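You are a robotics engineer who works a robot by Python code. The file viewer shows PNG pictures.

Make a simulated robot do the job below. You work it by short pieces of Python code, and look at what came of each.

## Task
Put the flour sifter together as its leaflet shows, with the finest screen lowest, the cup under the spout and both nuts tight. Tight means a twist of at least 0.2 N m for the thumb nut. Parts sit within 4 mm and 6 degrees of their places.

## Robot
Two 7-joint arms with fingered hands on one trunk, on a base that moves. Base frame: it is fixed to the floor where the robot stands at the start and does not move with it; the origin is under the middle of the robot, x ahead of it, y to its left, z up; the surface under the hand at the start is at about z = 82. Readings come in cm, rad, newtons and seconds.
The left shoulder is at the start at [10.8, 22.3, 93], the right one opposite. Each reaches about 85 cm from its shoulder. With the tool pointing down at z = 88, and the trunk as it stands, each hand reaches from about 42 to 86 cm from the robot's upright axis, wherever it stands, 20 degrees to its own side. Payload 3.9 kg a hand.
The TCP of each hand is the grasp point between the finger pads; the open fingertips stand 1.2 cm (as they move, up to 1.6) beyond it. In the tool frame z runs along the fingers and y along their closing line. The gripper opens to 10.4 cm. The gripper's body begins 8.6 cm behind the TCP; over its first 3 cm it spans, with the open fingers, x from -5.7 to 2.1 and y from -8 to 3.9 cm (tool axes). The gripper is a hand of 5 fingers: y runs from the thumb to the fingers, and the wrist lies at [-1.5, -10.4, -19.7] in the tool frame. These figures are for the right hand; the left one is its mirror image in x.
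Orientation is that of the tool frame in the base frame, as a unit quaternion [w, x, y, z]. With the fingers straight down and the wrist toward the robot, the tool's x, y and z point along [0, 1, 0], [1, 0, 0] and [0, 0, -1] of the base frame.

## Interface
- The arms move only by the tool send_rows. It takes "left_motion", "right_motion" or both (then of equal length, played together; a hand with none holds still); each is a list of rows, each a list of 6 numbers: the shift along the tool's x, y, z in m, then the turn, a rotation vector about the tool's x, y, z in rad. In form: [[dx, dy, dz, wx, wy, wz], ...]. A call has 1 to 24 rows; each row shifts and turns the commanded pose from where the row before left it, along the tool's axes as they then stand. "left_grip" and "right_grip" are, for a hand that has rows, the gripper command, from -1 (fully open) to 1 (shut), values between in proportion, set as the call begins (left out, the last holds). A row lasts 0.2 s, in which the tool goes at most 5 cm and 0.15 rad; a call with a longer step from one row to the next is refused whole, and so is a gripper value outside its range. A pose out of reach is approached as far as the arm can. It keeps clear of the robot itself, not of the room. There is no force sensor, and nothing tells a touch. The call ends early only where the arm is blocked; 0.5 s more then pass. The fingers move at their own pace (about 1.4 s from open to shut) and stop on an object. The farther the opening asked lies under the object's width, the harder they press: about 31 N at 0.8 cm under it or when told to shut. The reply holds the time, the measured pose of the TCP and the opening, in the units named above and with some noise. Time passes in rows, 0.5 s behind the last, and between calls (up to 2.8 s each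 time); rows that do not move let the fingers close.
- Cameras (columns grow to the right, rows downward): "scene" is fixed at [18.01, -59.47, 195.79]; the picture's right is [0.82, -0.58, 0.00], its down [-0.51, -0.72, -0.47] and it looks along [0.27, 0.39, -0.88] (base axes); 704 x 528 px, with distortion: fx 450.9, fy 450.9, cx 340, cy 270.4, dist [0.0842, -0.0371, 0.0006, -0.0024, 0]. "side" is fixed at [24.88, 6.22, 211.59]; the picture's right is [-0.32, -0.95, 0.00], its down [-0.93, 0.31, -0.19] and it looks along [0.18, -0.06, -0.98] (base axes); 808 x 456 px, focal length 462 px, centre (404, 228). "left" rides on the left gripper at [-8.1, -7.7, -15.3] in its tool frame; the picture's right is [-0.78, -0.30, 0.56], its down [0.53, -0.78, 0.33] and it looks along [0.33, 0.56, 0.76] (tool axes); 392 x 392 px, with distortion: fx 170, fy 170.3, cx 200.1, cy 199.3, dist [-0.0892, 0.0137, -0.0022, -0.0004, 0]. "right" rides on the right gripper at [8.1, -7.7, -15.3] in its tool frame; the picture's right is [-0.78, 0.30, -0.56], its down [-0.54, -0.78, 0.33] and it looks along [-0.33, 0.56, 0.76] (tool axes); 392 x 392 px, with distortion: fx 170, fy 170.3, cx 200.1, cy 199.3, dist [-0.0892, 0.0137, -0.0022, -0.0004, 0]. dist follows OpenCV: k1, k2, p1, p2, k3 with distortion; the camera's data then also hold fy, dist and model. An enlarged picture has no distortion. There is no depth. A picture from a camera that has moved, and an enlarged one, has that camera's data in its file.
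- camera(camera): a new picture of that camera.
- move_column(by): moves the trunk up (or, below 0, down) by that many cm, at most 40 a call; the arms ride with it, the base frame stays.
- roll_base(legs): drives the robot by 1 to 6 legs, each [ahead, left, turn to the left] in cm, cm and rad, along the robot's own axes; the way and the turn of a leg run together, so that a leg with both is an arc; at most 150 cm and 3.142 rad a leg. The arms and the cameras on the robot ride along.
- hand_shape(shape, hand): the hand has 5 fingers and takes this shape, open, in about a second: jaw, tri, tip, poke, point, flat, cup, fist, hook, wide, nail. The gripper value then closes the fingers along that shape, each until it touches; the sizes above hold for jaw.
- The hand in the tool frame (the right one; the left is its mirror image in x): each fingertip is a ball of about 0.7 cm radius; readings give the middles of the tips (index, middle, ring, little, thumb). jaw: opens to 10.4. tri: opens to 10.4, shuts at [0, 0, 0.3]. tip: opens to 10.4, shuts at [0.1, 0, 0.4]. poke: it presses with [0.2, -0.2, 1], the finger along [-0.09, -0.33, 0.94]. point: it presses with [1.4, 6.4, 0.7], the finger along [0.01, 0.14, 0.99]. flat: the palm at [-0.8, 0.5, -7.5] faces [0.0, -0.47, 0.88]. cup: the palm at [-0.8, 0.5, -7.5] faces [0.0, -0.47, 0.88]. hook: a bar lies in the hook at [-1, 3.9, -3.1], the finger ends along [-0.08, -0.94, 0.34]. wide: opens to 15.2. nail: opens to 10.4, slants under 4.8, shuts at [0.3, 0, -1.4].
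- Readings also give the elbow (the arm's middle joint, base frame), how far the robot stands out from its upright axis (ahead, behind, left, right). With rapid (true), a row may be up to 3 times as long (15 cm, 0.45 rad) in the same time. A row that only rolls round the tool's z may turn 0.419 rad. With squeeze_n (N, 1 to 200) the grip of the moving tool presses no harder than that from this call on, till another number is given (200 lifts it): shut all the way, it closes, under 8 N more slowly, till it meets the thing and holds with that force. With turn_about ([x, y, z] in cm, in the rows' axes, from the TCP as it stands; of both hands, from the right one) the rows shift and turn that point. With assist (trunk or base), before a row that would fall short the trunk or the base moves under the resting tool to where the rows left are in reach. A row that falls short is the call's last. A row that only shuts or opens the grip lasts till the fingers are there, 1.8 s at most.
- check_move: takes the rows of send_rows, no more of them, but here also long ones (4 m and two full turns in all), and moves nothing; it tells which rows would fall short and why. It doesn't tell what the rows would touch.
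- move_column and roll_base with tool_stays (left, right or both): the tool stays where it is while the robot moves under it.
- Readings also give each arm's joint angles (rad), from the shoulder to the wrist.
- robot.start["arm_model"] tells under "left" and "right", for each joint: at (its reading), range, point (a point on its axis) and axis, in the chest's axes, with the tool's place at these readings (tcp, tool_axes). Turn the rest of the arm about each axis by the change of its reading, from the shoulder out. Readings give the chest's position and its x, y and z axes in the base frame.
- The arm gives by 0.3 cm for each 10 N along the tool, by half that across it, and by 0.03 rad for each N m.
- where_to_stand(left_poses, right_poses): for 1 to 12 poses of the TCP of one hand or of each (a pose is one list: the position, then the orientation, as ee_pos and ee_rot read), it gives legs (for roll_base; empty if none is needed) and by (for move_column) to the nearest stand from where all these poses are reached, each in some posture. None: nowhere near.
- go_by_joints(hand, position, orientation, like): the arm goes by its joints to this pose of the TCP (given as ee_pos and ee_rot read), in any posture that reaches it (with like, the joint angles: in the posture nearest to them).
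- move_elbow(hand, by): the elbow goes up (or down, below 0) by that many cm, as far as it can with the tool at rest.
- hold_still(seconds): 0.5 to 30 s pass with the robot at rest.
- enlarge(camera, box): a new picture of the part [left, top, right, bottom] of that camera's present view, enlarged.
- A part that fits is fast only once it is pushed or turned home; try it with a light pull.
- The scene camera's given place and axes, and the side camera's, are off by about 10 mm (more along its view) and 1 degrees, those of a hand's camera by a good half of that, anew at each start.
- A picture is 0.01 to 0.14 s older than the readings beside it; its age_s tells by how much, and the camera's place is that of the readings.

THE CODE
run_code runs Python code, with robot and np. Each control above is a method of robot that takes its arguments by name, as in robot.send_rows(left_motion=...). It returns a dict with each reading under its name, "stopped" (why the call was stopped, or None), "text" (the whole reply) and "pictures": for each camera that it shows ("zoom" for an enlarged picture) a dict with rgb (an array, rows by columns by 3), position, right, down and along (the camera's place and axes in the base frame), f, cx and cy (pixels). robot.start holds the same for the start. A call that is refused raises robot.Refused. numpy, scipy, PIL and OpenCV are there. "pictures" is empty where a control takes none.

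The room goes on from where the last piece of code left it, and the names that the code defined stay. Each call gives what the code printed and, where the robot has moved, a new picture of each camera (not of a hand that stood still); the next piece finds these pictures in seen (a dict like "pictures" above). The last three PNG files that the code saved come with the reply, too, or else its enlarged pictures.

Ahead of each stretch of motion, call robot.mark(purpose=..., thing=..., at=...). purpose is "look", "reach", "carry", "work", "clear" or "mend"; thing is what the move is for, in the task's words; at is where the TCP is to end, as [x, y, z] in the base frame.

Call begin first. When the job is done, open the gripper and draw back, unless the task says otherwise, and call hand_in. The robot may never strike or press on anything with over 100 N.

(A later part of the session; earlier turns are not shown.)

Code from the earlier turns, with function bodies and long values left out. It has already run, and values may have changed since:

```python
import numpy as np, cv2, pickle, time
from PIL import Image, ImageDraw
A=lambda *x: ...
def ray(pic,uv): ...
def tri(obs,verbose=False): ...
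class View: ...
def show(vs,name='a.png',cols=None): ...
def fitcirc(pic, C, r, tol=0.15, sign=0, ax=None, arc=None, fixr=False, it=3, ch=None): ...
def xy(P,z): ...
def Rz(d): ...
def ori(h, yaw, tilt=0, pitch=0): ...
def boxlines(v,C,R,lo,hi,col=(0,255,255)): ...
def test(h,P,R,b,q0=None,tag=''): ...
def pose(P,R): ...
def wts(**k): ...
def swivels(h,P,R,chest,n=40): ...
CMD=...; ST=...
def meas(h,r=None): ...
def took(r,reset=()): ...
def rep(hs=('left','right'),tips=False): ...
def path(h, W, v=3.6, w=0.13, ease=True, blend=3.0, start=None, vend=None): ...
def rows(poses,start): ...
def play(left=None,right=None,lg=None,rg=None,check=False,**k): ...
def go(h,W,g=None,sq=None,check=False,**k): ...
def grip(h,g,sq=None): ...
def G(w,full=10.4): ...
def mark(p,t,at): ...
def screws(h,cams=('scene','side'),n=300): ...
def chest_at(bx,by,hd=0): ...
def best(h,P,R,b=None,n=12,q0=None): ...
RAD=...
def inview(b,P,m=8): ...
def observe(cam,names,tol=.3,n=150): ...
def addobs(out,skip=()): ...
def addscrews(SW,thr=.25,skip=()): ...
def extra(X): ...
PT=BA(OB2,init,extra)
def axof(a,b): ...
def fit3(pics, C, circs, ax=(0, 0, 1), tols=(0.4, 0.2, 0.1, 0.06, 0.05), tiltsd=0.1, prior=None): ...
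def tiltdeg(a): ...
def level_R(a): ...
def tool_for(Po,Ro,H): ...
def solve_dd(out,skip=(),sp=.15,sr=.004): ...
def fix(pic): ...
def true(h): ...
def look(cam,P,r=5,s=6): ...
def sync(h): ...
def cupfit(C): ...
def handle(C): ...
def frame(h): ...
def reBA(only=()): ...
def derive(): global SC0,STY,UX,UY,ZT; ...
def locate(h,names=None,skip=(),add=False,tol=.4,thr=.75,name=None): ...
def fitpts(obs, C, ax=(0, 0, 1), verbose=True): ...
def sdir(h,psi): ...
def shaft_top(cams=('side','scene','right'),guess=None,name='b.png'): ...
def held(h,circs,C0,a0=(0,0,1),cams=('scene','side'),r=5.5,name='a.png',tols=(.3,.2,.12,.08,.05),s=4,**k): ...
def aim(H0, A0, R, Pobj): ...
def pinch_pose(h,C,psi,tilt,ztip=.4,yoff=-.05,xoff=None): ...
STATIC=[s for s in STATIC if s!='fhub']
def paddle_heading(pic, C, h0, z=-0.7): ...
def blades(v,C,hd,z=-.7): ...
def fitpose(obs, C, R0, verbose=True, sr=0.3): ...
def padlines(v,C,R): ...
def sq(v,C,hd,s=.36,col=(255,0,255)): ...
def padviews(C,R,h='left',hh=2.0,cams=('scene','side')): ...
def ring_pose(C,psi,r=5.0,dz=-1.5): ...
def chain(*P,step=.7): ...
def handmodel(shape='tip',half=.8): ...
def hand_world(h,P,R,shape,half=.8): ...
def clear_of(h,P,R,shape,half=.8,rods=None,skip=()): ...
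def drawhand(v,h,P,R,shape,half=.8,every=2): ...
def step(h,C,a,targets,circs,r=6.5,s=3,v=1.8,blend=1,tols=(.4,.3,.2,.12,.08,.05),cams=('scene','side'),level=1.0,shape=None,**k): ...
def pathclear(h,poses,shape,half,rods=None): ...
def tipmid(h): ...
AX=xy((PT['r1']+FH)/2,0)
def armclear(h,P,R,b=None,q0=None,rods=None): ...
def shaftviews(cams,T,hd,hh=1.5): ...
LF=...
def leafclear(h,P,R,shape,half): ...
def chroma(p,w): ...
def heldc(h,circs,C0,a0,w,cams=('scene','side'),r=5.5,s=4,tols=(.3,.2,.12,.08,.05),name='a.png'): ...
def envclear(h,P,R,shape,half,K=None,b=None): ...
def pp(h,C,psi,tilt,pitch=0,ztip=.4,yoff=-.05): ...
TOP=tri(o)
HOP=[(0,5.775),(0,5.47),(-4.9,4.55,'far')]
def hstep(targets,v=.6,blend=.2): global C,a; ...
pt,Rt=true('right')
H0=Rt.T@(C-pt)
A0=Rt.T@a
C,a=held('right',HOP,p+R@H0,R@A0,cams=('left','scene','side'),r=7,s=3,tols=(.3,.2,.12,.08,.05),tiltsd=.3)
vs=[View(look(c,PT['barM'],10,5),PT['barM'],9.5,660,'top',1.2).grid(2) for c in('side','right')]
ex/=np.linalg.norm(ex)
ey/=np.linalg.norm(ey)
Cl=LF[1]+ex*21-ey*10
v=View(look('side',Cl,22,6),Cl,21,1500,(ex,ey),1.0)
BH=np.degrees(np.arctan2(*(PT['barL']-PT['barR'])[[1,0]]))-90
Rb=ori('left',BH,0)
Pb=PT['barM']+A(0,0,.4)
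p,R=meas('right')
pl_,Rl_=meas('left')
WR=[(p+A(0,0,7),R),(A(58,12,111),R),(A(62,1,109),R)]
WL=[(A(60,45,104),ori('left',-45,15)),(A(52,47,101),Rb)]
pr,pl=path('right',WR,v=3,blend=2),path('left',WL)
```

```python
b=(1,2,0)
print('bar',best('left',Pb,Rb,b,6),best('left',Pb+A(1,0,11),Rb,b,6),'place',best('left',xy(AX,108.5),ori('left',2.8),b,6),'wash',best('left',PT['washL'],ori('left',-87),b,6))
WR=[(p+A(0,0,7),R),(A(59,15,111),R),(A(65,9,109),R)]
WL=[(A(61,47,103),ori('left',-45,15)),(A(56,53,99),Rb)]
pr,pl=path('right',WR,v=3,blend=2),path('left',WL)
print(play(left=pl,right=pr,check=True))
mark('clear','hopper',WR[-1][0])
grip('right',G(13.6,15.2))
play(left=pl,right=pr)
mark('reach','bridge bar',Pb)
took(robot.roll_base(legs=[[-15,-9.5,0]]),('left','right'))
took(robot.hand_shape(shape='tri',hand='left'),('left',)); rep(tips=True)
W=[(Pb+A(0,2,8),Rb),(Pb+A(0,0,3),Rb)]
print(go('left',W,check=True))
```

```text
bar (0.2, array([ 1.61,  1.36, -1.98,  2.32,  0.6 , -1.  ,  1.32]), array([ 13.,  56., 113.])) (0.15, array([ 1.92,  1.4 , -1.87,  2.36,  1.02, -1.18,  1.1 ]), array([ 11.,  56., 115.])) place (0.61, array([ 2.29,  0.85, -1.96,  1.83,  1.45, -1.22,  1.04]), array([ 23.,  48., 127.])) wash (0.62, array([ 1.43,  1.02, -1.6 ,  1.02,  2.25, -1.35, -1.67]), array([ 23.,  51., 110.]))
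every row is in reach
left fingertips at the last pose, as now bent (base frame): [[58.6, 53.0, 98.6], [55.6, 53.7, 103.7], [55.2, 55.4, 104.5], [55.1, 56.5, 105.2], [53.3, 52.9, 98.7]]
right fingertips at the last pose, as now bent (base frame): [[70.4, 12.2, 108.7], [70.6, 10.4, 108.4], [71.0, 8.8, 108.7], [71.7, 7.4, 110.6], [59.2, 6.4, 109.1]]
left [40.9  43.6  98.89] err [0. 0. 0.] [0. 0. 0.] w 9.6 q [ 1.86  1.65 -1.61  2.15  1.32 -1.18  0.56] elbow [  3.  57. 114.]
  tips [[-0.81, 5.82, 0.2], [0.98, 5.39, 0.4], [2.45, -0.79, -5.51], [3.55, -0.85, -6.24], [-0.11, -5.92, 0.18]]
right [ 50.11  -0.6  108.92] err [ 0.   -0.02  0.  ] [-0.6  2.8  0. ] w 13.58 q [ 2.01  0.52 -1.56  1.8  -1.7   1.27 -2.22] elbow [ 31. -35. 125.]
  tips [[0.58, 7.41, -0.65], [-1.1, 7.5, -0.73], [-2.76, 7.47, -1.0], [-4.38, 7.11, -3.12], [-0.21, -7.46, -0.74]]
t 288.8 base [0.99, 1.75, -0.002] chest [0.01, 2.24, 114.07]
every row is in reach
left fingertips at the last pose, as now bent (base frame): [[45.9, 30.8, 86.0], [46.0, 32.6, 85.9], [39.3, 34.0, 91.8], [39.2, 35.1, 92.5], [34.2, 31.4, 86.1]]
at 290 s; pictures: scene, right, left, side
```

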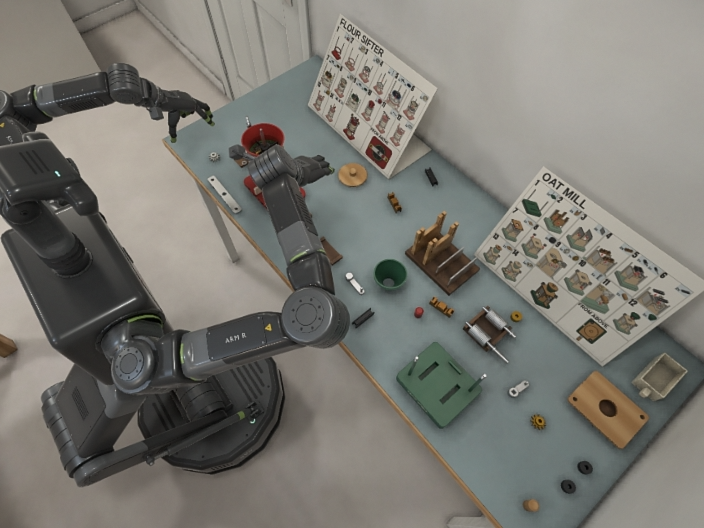

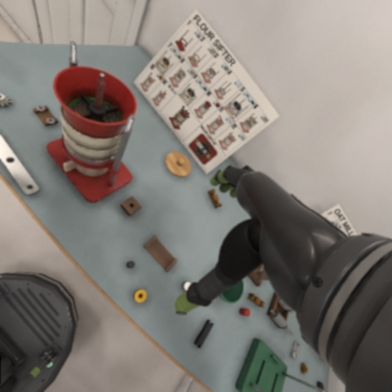

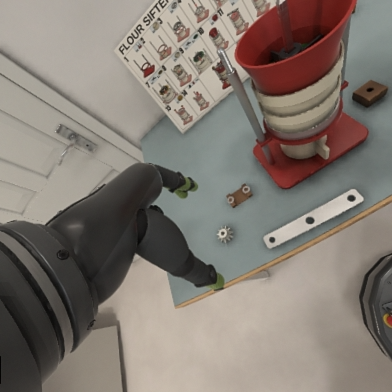

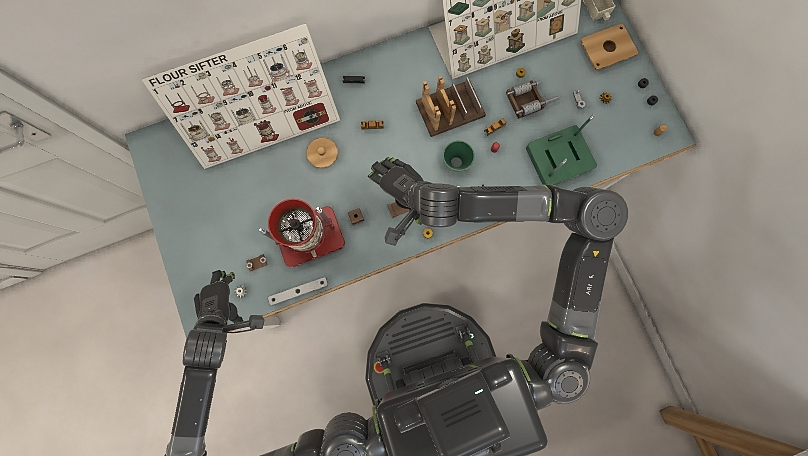

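```python
STATIC.remove('r2')
locate('left'); locate('right')
pcs=[look(c,xy(AX,103.6),7,6 if c in('side','scene') else 4) for c in('side','scene','right')]
Chh,ah,q=fit3(pcs,xy(AX,103.65),HOP[:2],tols=(.2,.12,.08,.05),tiltsd=.3); print('hopper',Chh,tiltdeg(ah),q)
vs=[]
for nm,P in(('postL',PT['postL']),('TOP',TOP),('postR',PT['postR'])):
    for c in('side','scene','right'):
        v=View(look(c,P,2.5),P+A(0,0,-1.2),2,400,'cam',1.3).circ(P,.3 if nm!='TOP' else .21,dots=8)
        if nm!='TOP': v.circ(xy(P,103.65),.6,(255,255,0),dots=12)
        vs.append(v)
show(vs,'a.png',3)
```

```text
left dd [-0.08  0.05  0.1 ] [-0.4  1.9 -0.9] tcp off [-0.1   0.04  0.08] {'barL': 0.01, 'barM': 0.0, 'barR': 0.01, 'washL': 0.01, 'washR': 0.01}
right dd [-0.07 -0.02  0.  ] [-1.5  2.1  0.1] tcp off [-0.1  -0.04 -0.01] {'postR': 0.0, 'barM': 0.01, 'washR': 0.01, 'nut1': 0.01, 'cap': 0.01}
hopper [ 53.522  24.391 103.622] [ 0.06 -0.13] [0.97, 1.0, 0.79, 0.82, 0.97, 0.96]
at 320 s; pictures: a.png
```

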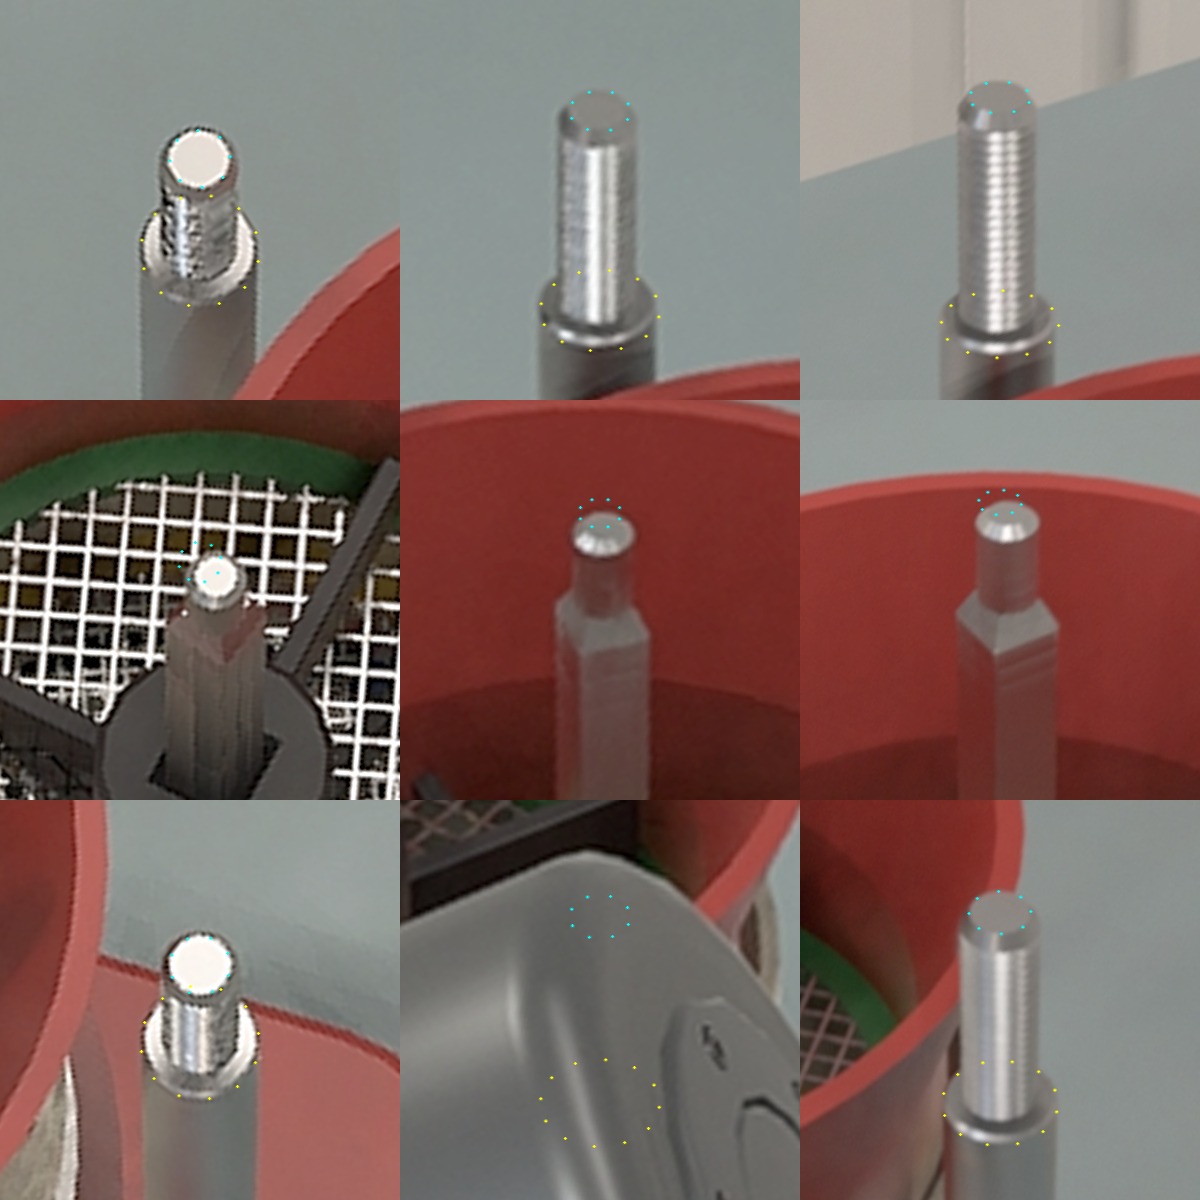

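```python
o=[vs[3].obs((215,175)),vs[4].obs((204,128)),vs[5].obs((207,116))]
TOP=tri(o); print(TOP,[round(float(np.linalg.norm(np.cross(TOP-ray(*x)[0],ray(*x)[1]))),3) for x in o])
r1=robot.camera(camera='side'); print(r1['text'][:1500])
r2=robot.camera(camera='side'); print(r2['text'][:300])
```

```text
[ 53.608  24.38  107.132] [0.011, 0.005, 0.012]
taken
taken
at 323 s; pictures: none, as the robot has not moved
```

```python
print(r1.keys())
A1={c:robot.camera(camera=c)['pictures'][c] for c in('side','scene','left','right')}
z1=look('side',xy(AX,100),8,6)
for i in range(10): robot.camera(camera='side')
A2={c:robot.camera(camera=c)['pictures'][c] for c in('side','scene','left','right')}
z2=look('side',xy(AX,100),8,6)
ims=[]
for c in A1:
    d=np.abs(cv2.GaussianBlur(A1[c]['rgb'].astype(np.float32),(0,0),1.2)-cv2.GaussianBlur(A2[c]['rgb'].astype(np.float32),(0,0),1.2)).max(2); print(c,d.max(),np.unravel_index(d.argmax(),d.shape),A(A1[c]['position'])-A(A2[c]['position']))
show([View(z,xy(AX,100),8,600,'top') for z in(z1,z2)],'a.png')
```

```text
dict_keys(['stopped', 'text', 'taken', 'pictures'])
side 18.216911 (np.int64(422), np.int64(358)) [0. 0. 0.]
scene 3.0472717 (np.int64(144), np.int64(276)) [0. 0. 0.]
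left 35.236786 (np.int64(204), np.int64(347)) [0. 0. 0.]
right 14.104065 (np.int64(156), np.int64(0)) [0. 0. 0.]
at 335 s; pictures: a.png
```

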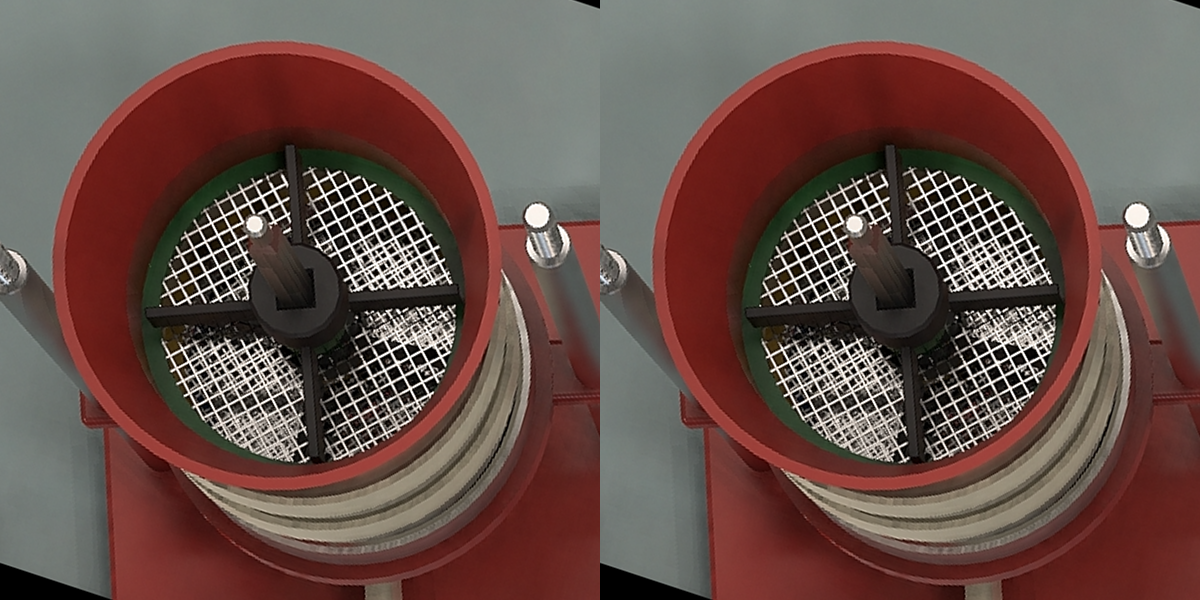

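```python
Pb=PT['barM']+Rb@A(0,0,0)+A(0,0,.45)
W=[(Pb+A(0,2,8),Rb),(Pb+A(0,0,2.5),Rb)]
go('left',W,g=G(4.2),v=3.0,blend=2.5); rep(['left'],True)
locate('left'); print(true('left')[0]-Pb)
vs=[View(look(c,PT['barM'],5,4),PT['barM'],5,450,'top',1.2).mark(PT['barM']) for c in('left','scene')]
show(vs,'a.png')
```

```text
left [40.11 31.56 85.84] err [ 0.14 -0.12  0.18] [ 4.2  1.5 -2.6] w 4.29 q [ 1.53  1.39 -1.79  2.35  0.7  -1.07  1.24] elbow [ 12.  56. 113.]
  tips [[-0.97, 2.79, 0.36], [0.85, 2.77, 0.39], [2.45, -0.79, -5.51], [3.55, -0.85, -6.24], [0.01, -2.91, 0.26]]
t 339.5 base [0.99, 1.75, -0.002] chest [0.05, 2.21, 114.07]
left dd [0.04 0.17 0.02] [ 1.6 -0.6  0.6] tcp off [0.04 0.2  0.04] {'barR': 0.0}
[0.182 0.073 2.723]
at 340 s; pictures: scene, left, side, a.png
```

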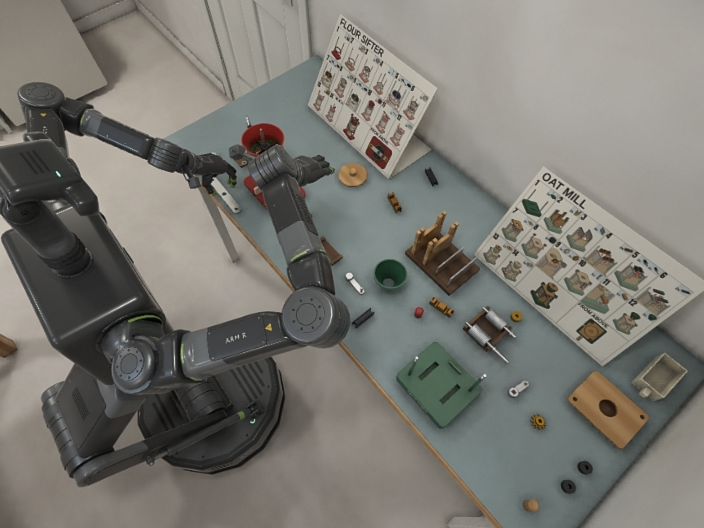

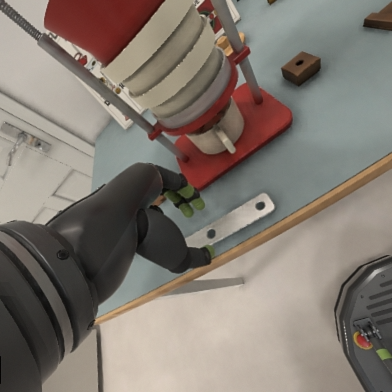

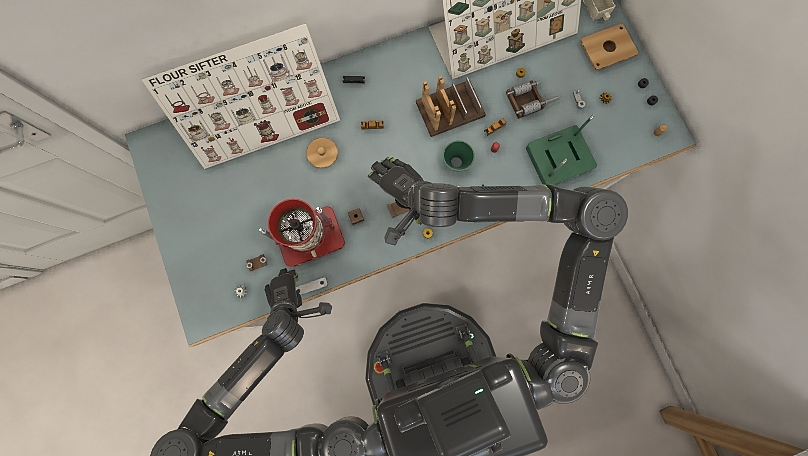

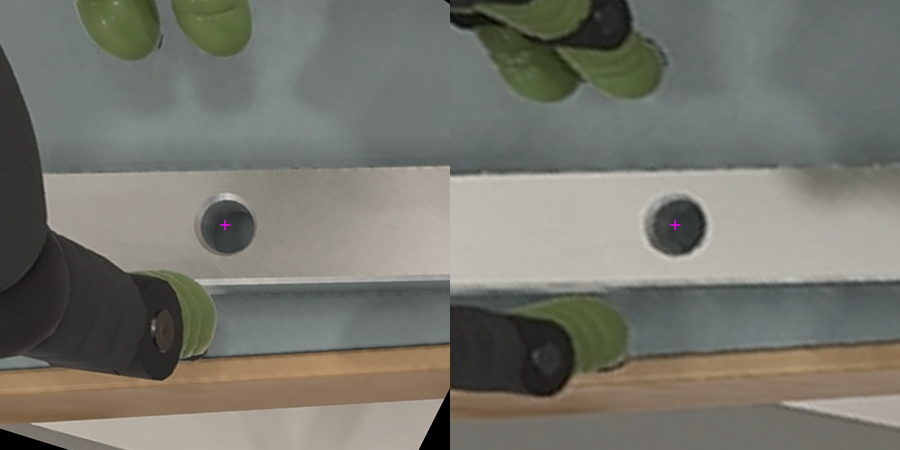

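```python
T=sync('left')
Pb=xy(PT['barM']+A(.08,0,0),83.08)
go('left',[T(Pb,Rb)],v=.9,g=G(3.7)); rep(['left'],True)
grip('left',1,10); rep(['left'],True)
vs=[View(look(c,PT['barM'],4,6),PT['barM'],3.5,450,'cam',1.2).mark(PT['barM']) for c in('left','scene','right')]
show(vs,'a.png')
```

```text
left [39.94 31.37 83.34] err [-0.07 -0.12  0.3 ] [-2.6 -2.1 -2. ] w 3.8 q [ 1.54  1.37 -1.9   2.33  0.6  -1.01  1.31] elbow [ 12.  56. 112.]
  tips [[-0.9, 2.6, 0.44], [0.9, 2.6, 0.39], [2.45, -0.79, -5.51], [3.55, -0.85, -6.24], [0.0, -2.56, 0.31]]
t 341.0 base [0.99, 1.75, -0.002] chest [0.13, 2.1, 114.0]
left [39.86 31.34 83.26] err [-0.15 -0.15  0.22] [-4.1  2.2 -2. ] w 2.82 q [ 1.54  1.37 -1.9   2.33  0.61 -1.02  1.31] elbow [ 13.  56. 112.]
  tips [[-0.95, 1.86, 0.41], [0.89, 1.87, 0.46], [2.45, -0.79, -5.51], [3.55, -0.85, -6.24], [0.03, -2.37, 0.23]]
t 341.8 base [0.99, 1.75, 0.0] chest [0.09, 2.11, 114.0]
at 342 s; pictures: scene, left, side, a.png
```

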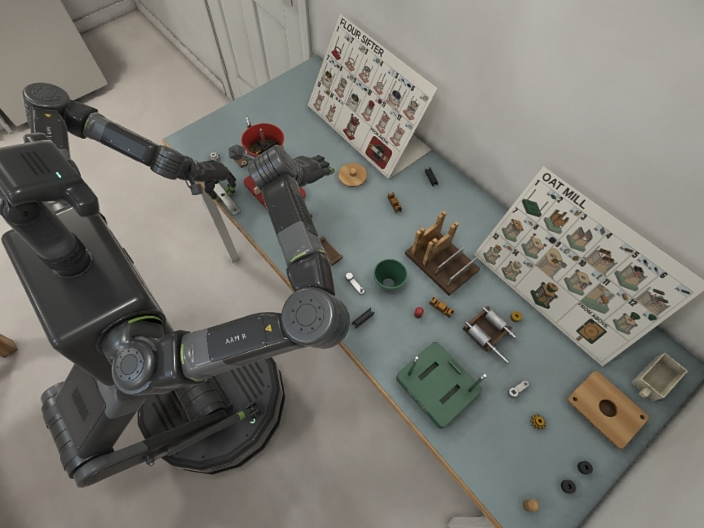

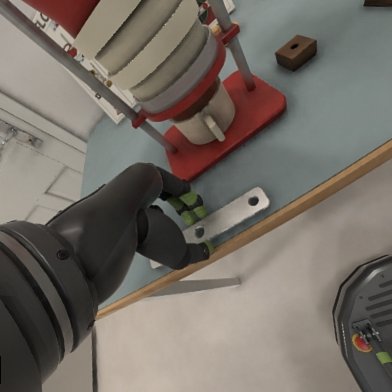

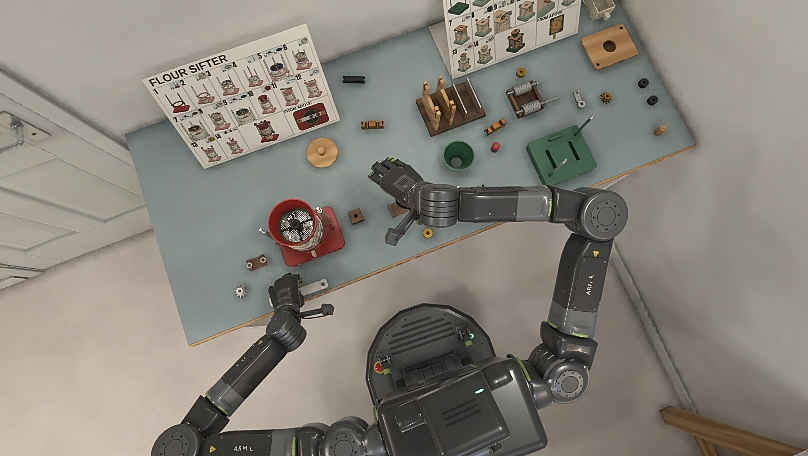

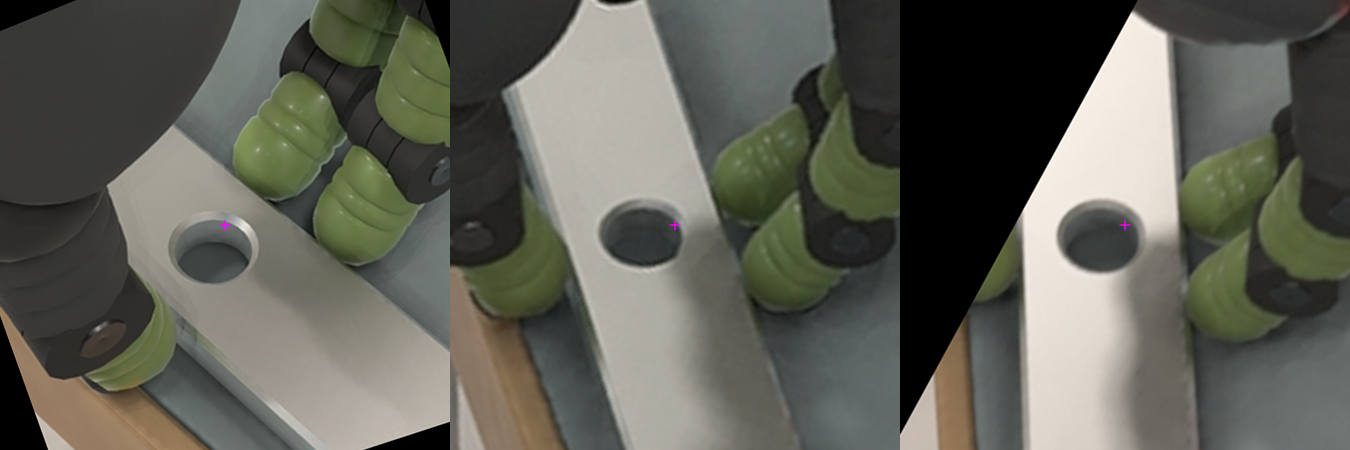

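```python
p,R=CMD['left']
mark('carry','bridge bar',xy(AX,104.9))
play(left=[(p+A(0,0,z),R) for z in(.12,.24,.3,.36,.7,1.3,2.1,2.8,3.2)]); rep(['left'],True)
for k in('barL','barM','barR'): STATIC.remove(k)
p,R=meas('left')
vs=[View(look(c,p,9,5),p+A(0,0,-.5),9,600,'cam',1.2) for c in('left','scene','right')]
show(vs,'a.png')
```

```text
left [39.79 31.46 86.08] err [-0.22 -0.03 -0.16] [-2.6  0.8 -2. ] w 0.0 q [ 1.6   1.4  -1.84  2.37  0.71 -1.07  1.24] elbow [ 12.  56. 113.]
  tips [[-0.85, 0.38, 0.51], [0.83, 0.41, 0.45], [2.45, -0.79, -5.51], [3.63, -0.88, -6.18], [-0.03, -0.69, 0.38]]
t 344.4 base [0.99, 1.75, -0.002] chest [0.17, 2.15, 113.99]
at 345 s; pictures: scene, left, side, a.png
```

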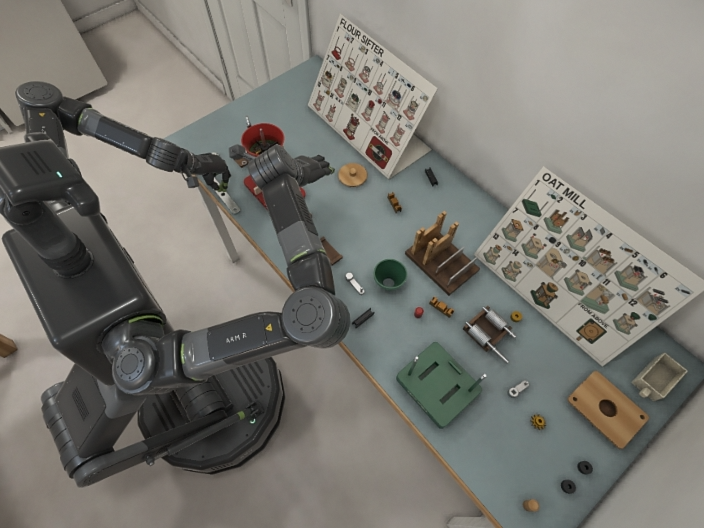

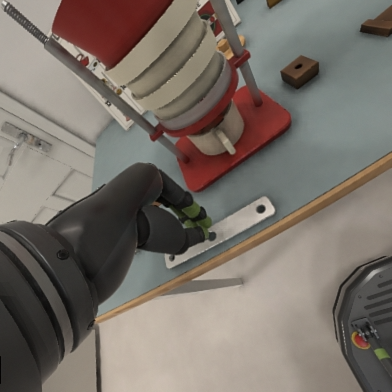

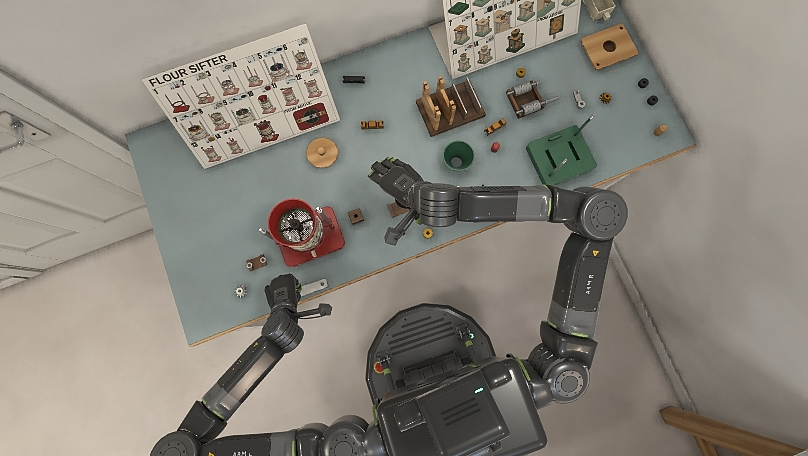

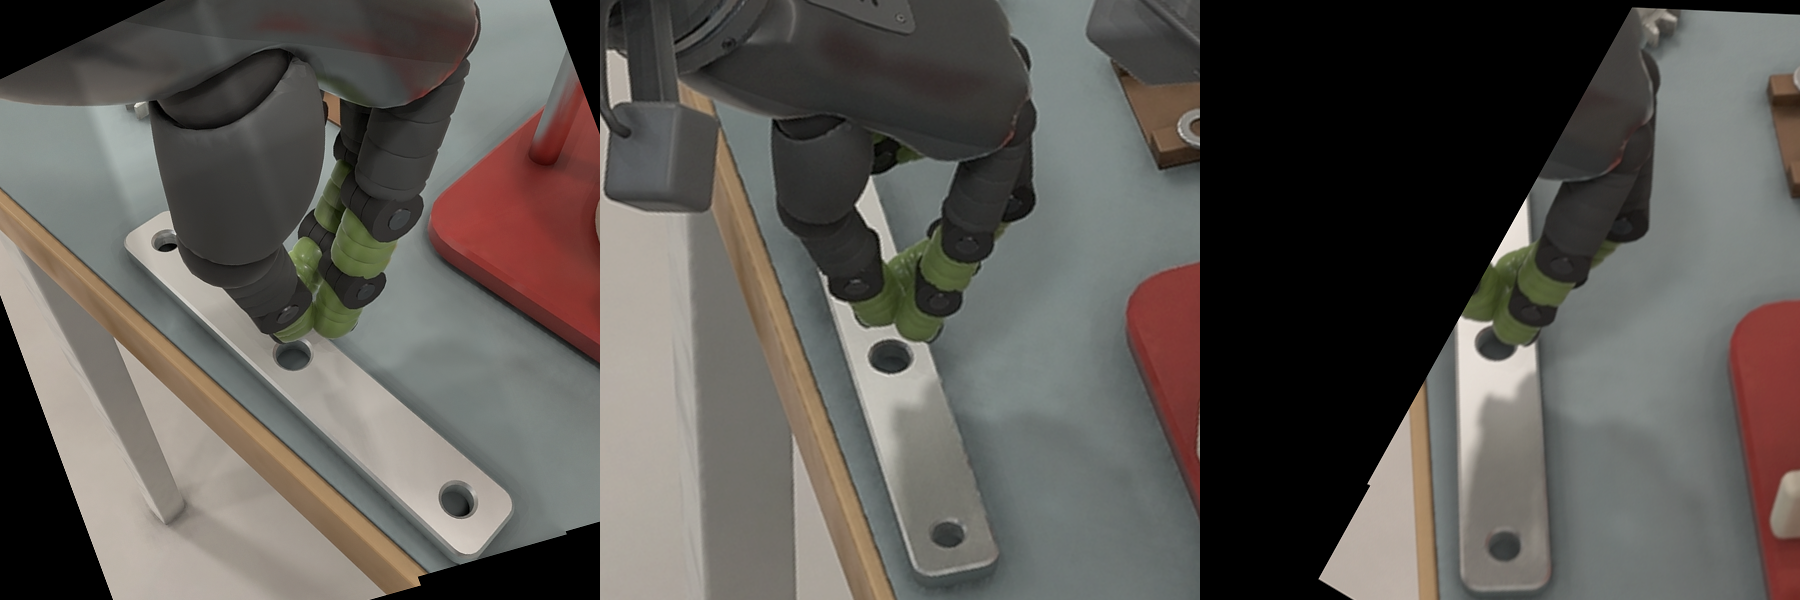

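```python
mark('mend','bridge bar',xy(PT['barM'],83.5))
took(robot.hand_shape(shape='nail',hand='left'),('left',))
grip('left',G(3.6)); rep(['left'],True)
print(ST['r']['text'])
pcs=[look(c,PT['barM'],10,5) for c in('left','scene','side','right')]
vs=[View(p_,PT['barM'],9,450,'top',1.2).mark(A([PT[k] for k in('barL','barM','barR')])) for p_ in pcs]
show(vs,'a.png')
p,R=meas('left')
show([View(look(c,p,4,6),p,3.5,500,'cam',1.2).mark(p+A(ST['r']['left_fingertips'])[[0,4]]@R.T) for c in('left','scene','right')],'b.png')
```

```text
left [39.8  31.45 86.07] err [-0.01  0.    0.  ] [0. 0. 0.] w 3.65 q [ 1.6   1.4  -1.85  2.37  0.71 -1.07  1.24] elbow [ 12.  56. 113.]
  tips [[-0.23, 2.44, -1.38], [0.91, -0.47, -4.73], [2.49, -0.67, -5.61], [3.64, -0.74, -6.17], [-0.18, -2.54, -1.49]]
t 347.8 base [0.99, 1.75, -0.002] chest [0.18, 2.14, 113.99]
time: 347.8
left_ee_pos: [39.8, 31.45, 86.07]
left_ee_rot: [0.002, 0.7, 0.714, -0.001]
left_width: 3.65
left_shape: nail
left_fingertips: [[-0.23, 2.44, -1.38], [0.91, -0.47, -4.73], [2.49, -0.67, -5.61], [3.64, -0.74, -6.17], [-0.18, -2.54, -1.49]]
left_joint angles: [1.595, 1.398, -1.847, 2.365, 0.71, -1.066, 1.244]
left_elbow: [11.76, 56.33, 112.83]
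right_ee_pos: [50.03, -0.4, 108.96]
right_ee_rot: [-0.01, 0.54, 0.842, -0.001]
right_width: 13.58
right_shape: wide
right_fingertips: [[0.58, 7.41, -0.65], [-1.1, 7.5, -0.73], [-2.76, 7.47, -1.0], [-4.38, 7.11, -3.12], [-0.21, -7.46, -0.74]]
right_joint angles: [2.014, 0.518, -1.559, 1.792, -1.691, 1.271, -2.225]
right_elbow: [31.41, -34.84, 124.48]
left joints allow a turn about the tool's z of: [4.014, -1.745]
trunk travel left (down, up): [-25.6, 13.5]
robot x, y, heading: [0.99, 1.75, -0.002]
stands out: [58.2, 39.1, 61.2, 42.6]
chest position: [0.18, 2.14, 113.99]
chest axes: [[0.9976, -0.001, -0.0692], [0.0009, 1.0, -0.0012], [0.0692, 0.0011, 0.9976]]
at 348 s; pictures: scene, left, side, a.png, b.png
```

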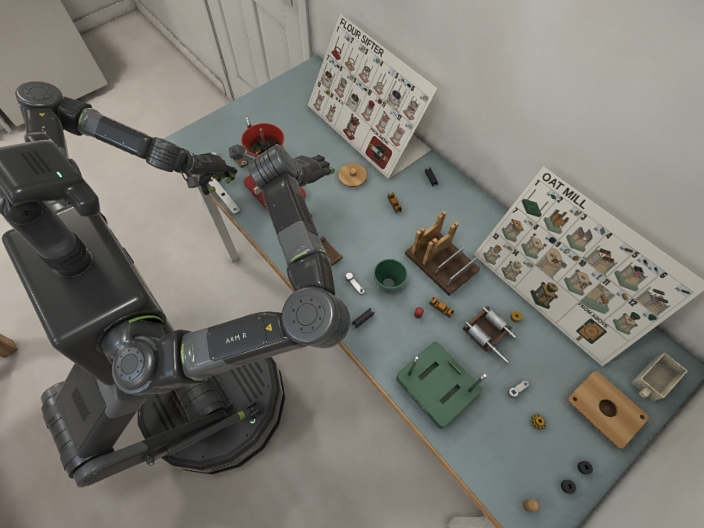

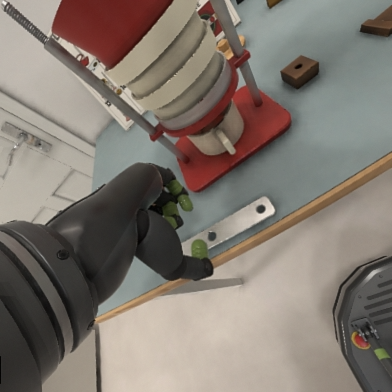

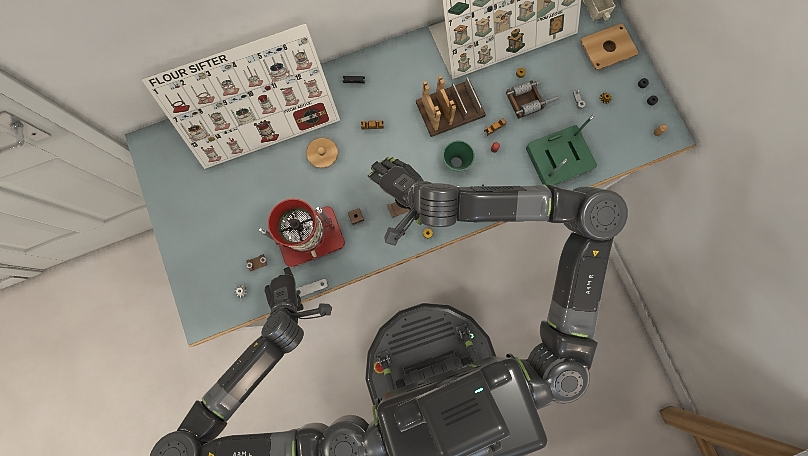

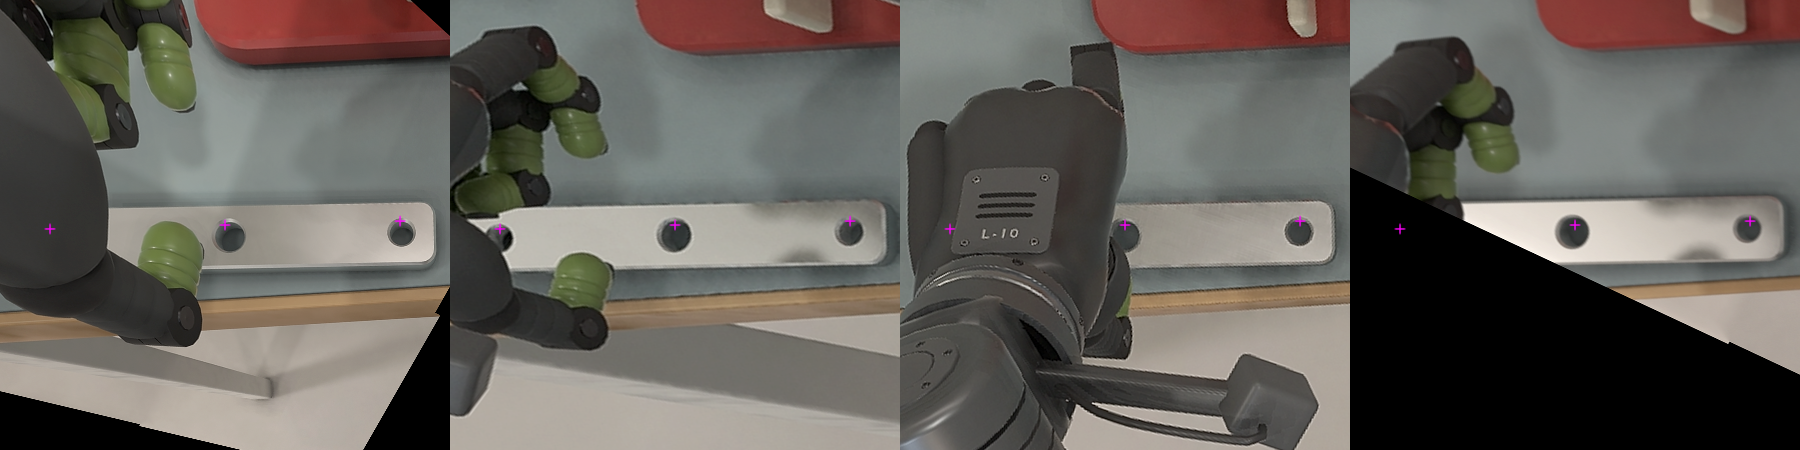

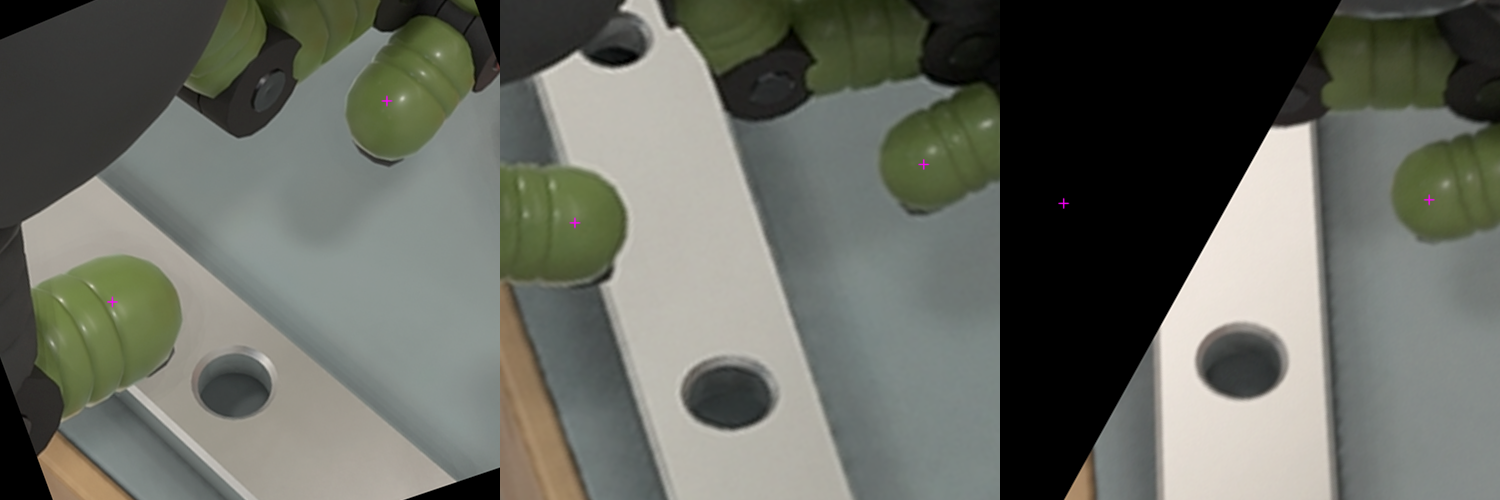

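```python
sc=pcs[1]; new={}
for k in('barL','barM','barR'):
    P=PT[k]+A(-.42,.02,0); c,r,rms,inl=fitcirc(sc,P,RAD[k],.15); new[k]=c; print(k,c,r,inl)
for k in('barR',):
    c,r,rms,inl=fitcirc(pcs[2],new[k],RAD[k],.15); print('side',k,c,r,inl)
for k in new: PT[k]=new[k].copy()
BH=np.degrees(np.arctan2(*(PT['barL']-PT['barR'])[[1,0]]))-90; print(BH)
locate('left',['barM','barR'],thr=.6); print(true('left')[0])
vs=[View(look(c,PT['barM'],5,6),xy(PT['barM']+A(-1.2,-2,0),81.87),3,500,'top',1.2).grid(.5) for c in('left','scene')]
show(vs,'a.png')
```

```text
barL [39.428 38.727 82.71 ] 0.5648066800502692 0.6666666666666666
barM [39.567 31.727 82.71 ] 0.6920164636520173 1.0
barR [39.7   24.724 82.712] 0.5697396084880396 0.7333333333333333
side barR [39.702 24.714 82.712] 0.5792823351055071 0.9
1.1145549595414366
left dd [-0.02  0.06  0.1 ] [ 1.3 -0.2  0.7] tcp off [-0.02  0.09  0.11] {'barM': 0.02, 'barR': 0.0}
[39.78  31.54  86.181]
at 348 s; pictures: a.png
```

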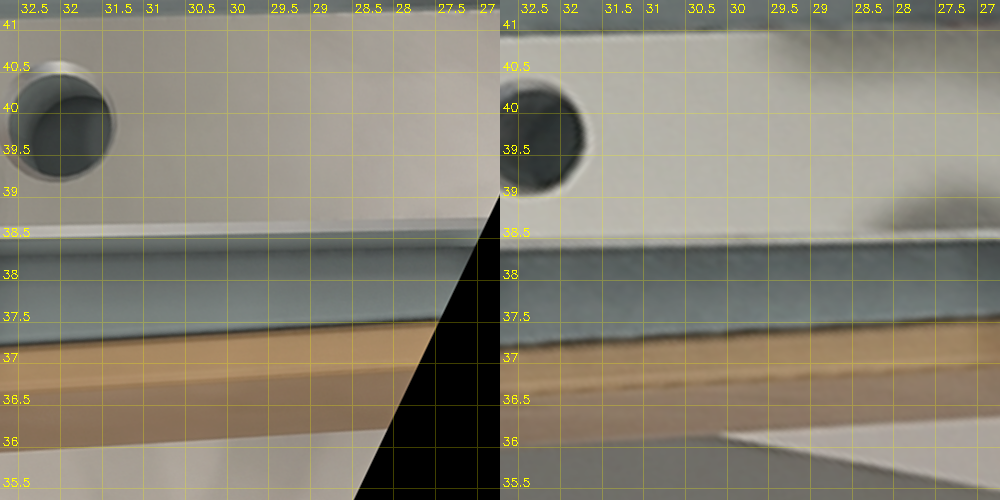

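```python
T=sync('left'); Rb=ori('left',BH,0)
Pb=A(39.86,31.93,81.0)
go('left',[T(Pb+A(0,0,2.6),Rb),T(Pb,Rb)],v=1.0,blend=.5); rep(['left'],True)
grip('left',1,8); rep(['left'],True)
vs=[View(look(c,PT['barM'],4,6),PT['barM'],3.5,500,'cam',1.2).mark(PT['barM']) for c in('left','scene','right')]
show(vs,'a.png')
```

```text
left [40.28 31.88 81.21] err [0.4  0.04 0.32] [-2.9 -4.5  3.8] w 3.65 q [ 1.46  1.36 -1.89  2.29  0.53 -0.98  1.34] elbow [ 13.  56. 112.]
  tips [[-0.21, 2.5, -1.45], [0.91, -0.47, -4.73], [2.49, -0.67, -5.61], [3.64, -0.74, -6.17], [-0.15, -2.58, -1.49]]
t 349.9 base [0.99, 1.75, 0.0] chest [0.12, 2.12, 114.0]
left [40.23 31.73 81.21] err [ 0.35 -0.11  0.32] [-1.4 -5.9  2.4] w 2.89 q [ 1.46  1.36 -1.89  2.29  0.53 -0.98  1.34] elbow [ 13.  56. 112.]
  tips [[-0.35, 1.69, -1.36], [0.91, -0.47, -4.73], [2.49, -0.67, -5.61], [3.64, -0.74, -6.17], [-0.29, -2.43, -1.48]]
t 350.7 base [0.99, 1.75, -0.002] chest [0.16, 2.11, 114.0]
at 351 s; pictures: scene, left, side, a.png
```

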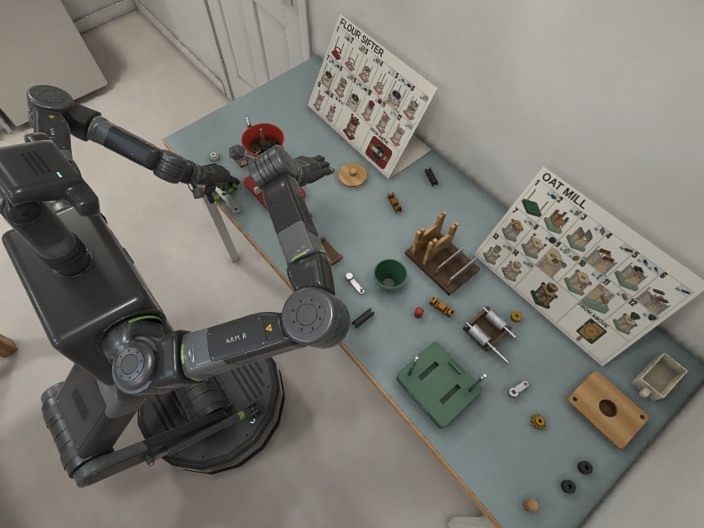

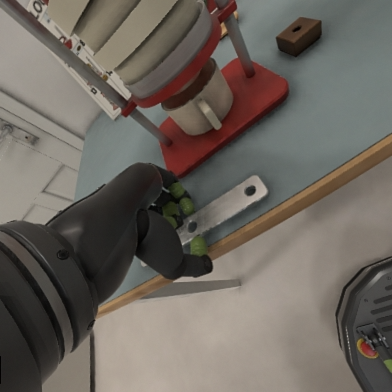

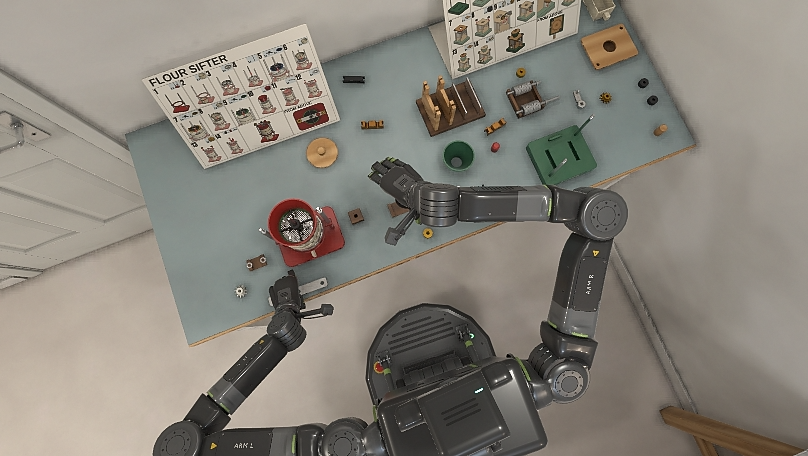

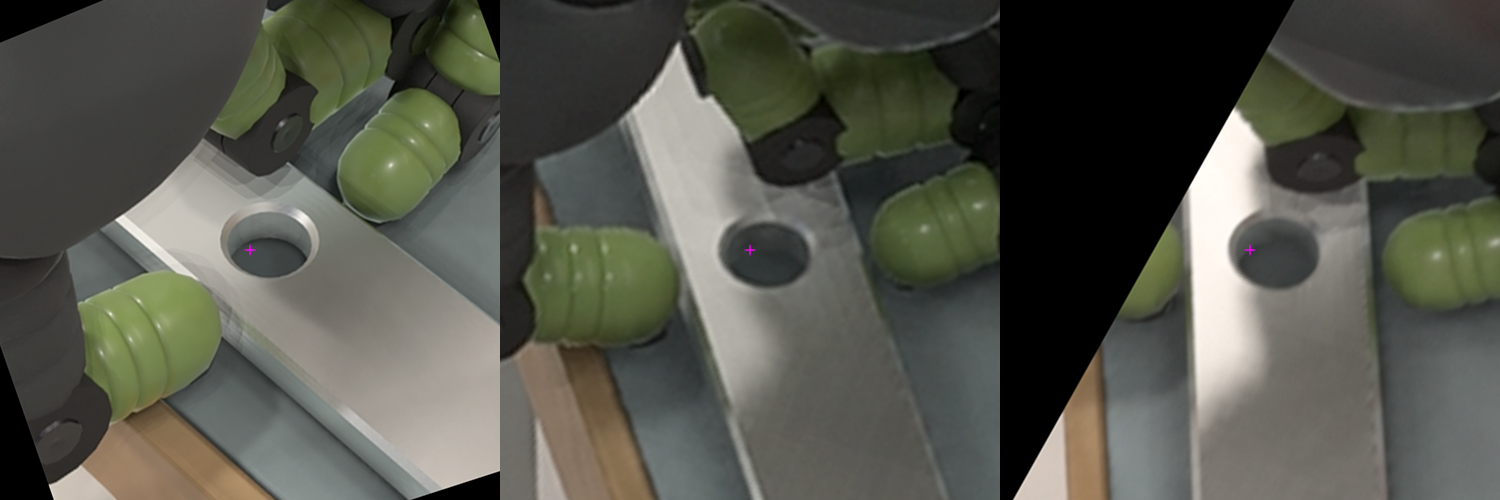

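```python
play(left=[CMD['left']]*3,lg=1,squeeze_n=14); rep(['left'],True)
vs=[View(look(c,PT['barM'],4,6),PT['barM'],3.5,500,'cam',1.2).mark(PT['barM']) for c in('left','scene','right')]
show(vs,'a.png')
```

```text
left [39.99 31.74 81.31] err [ 0.11 -0.1   0.42] [-1.4 -5.9 -1.8] w 1.99 q [ 1.46  1.36 -1.89  2.3   0.53 -0.98  1.34] elbow [ 12.  56. 112.]
  tips [[-0.37, 1.58, -1.4], [0.9, -0.38, -5.26], [2.51, -0.69, -6.14], [3.6, -0.76, -6.64], [-0.23, -1.95, -1.52]]
t 351.8 base [0.98, 1.75, 0.0] chest [0.08, 2.11, 114.0]
at 352 s; pictures: scene, left, side, a.png
```

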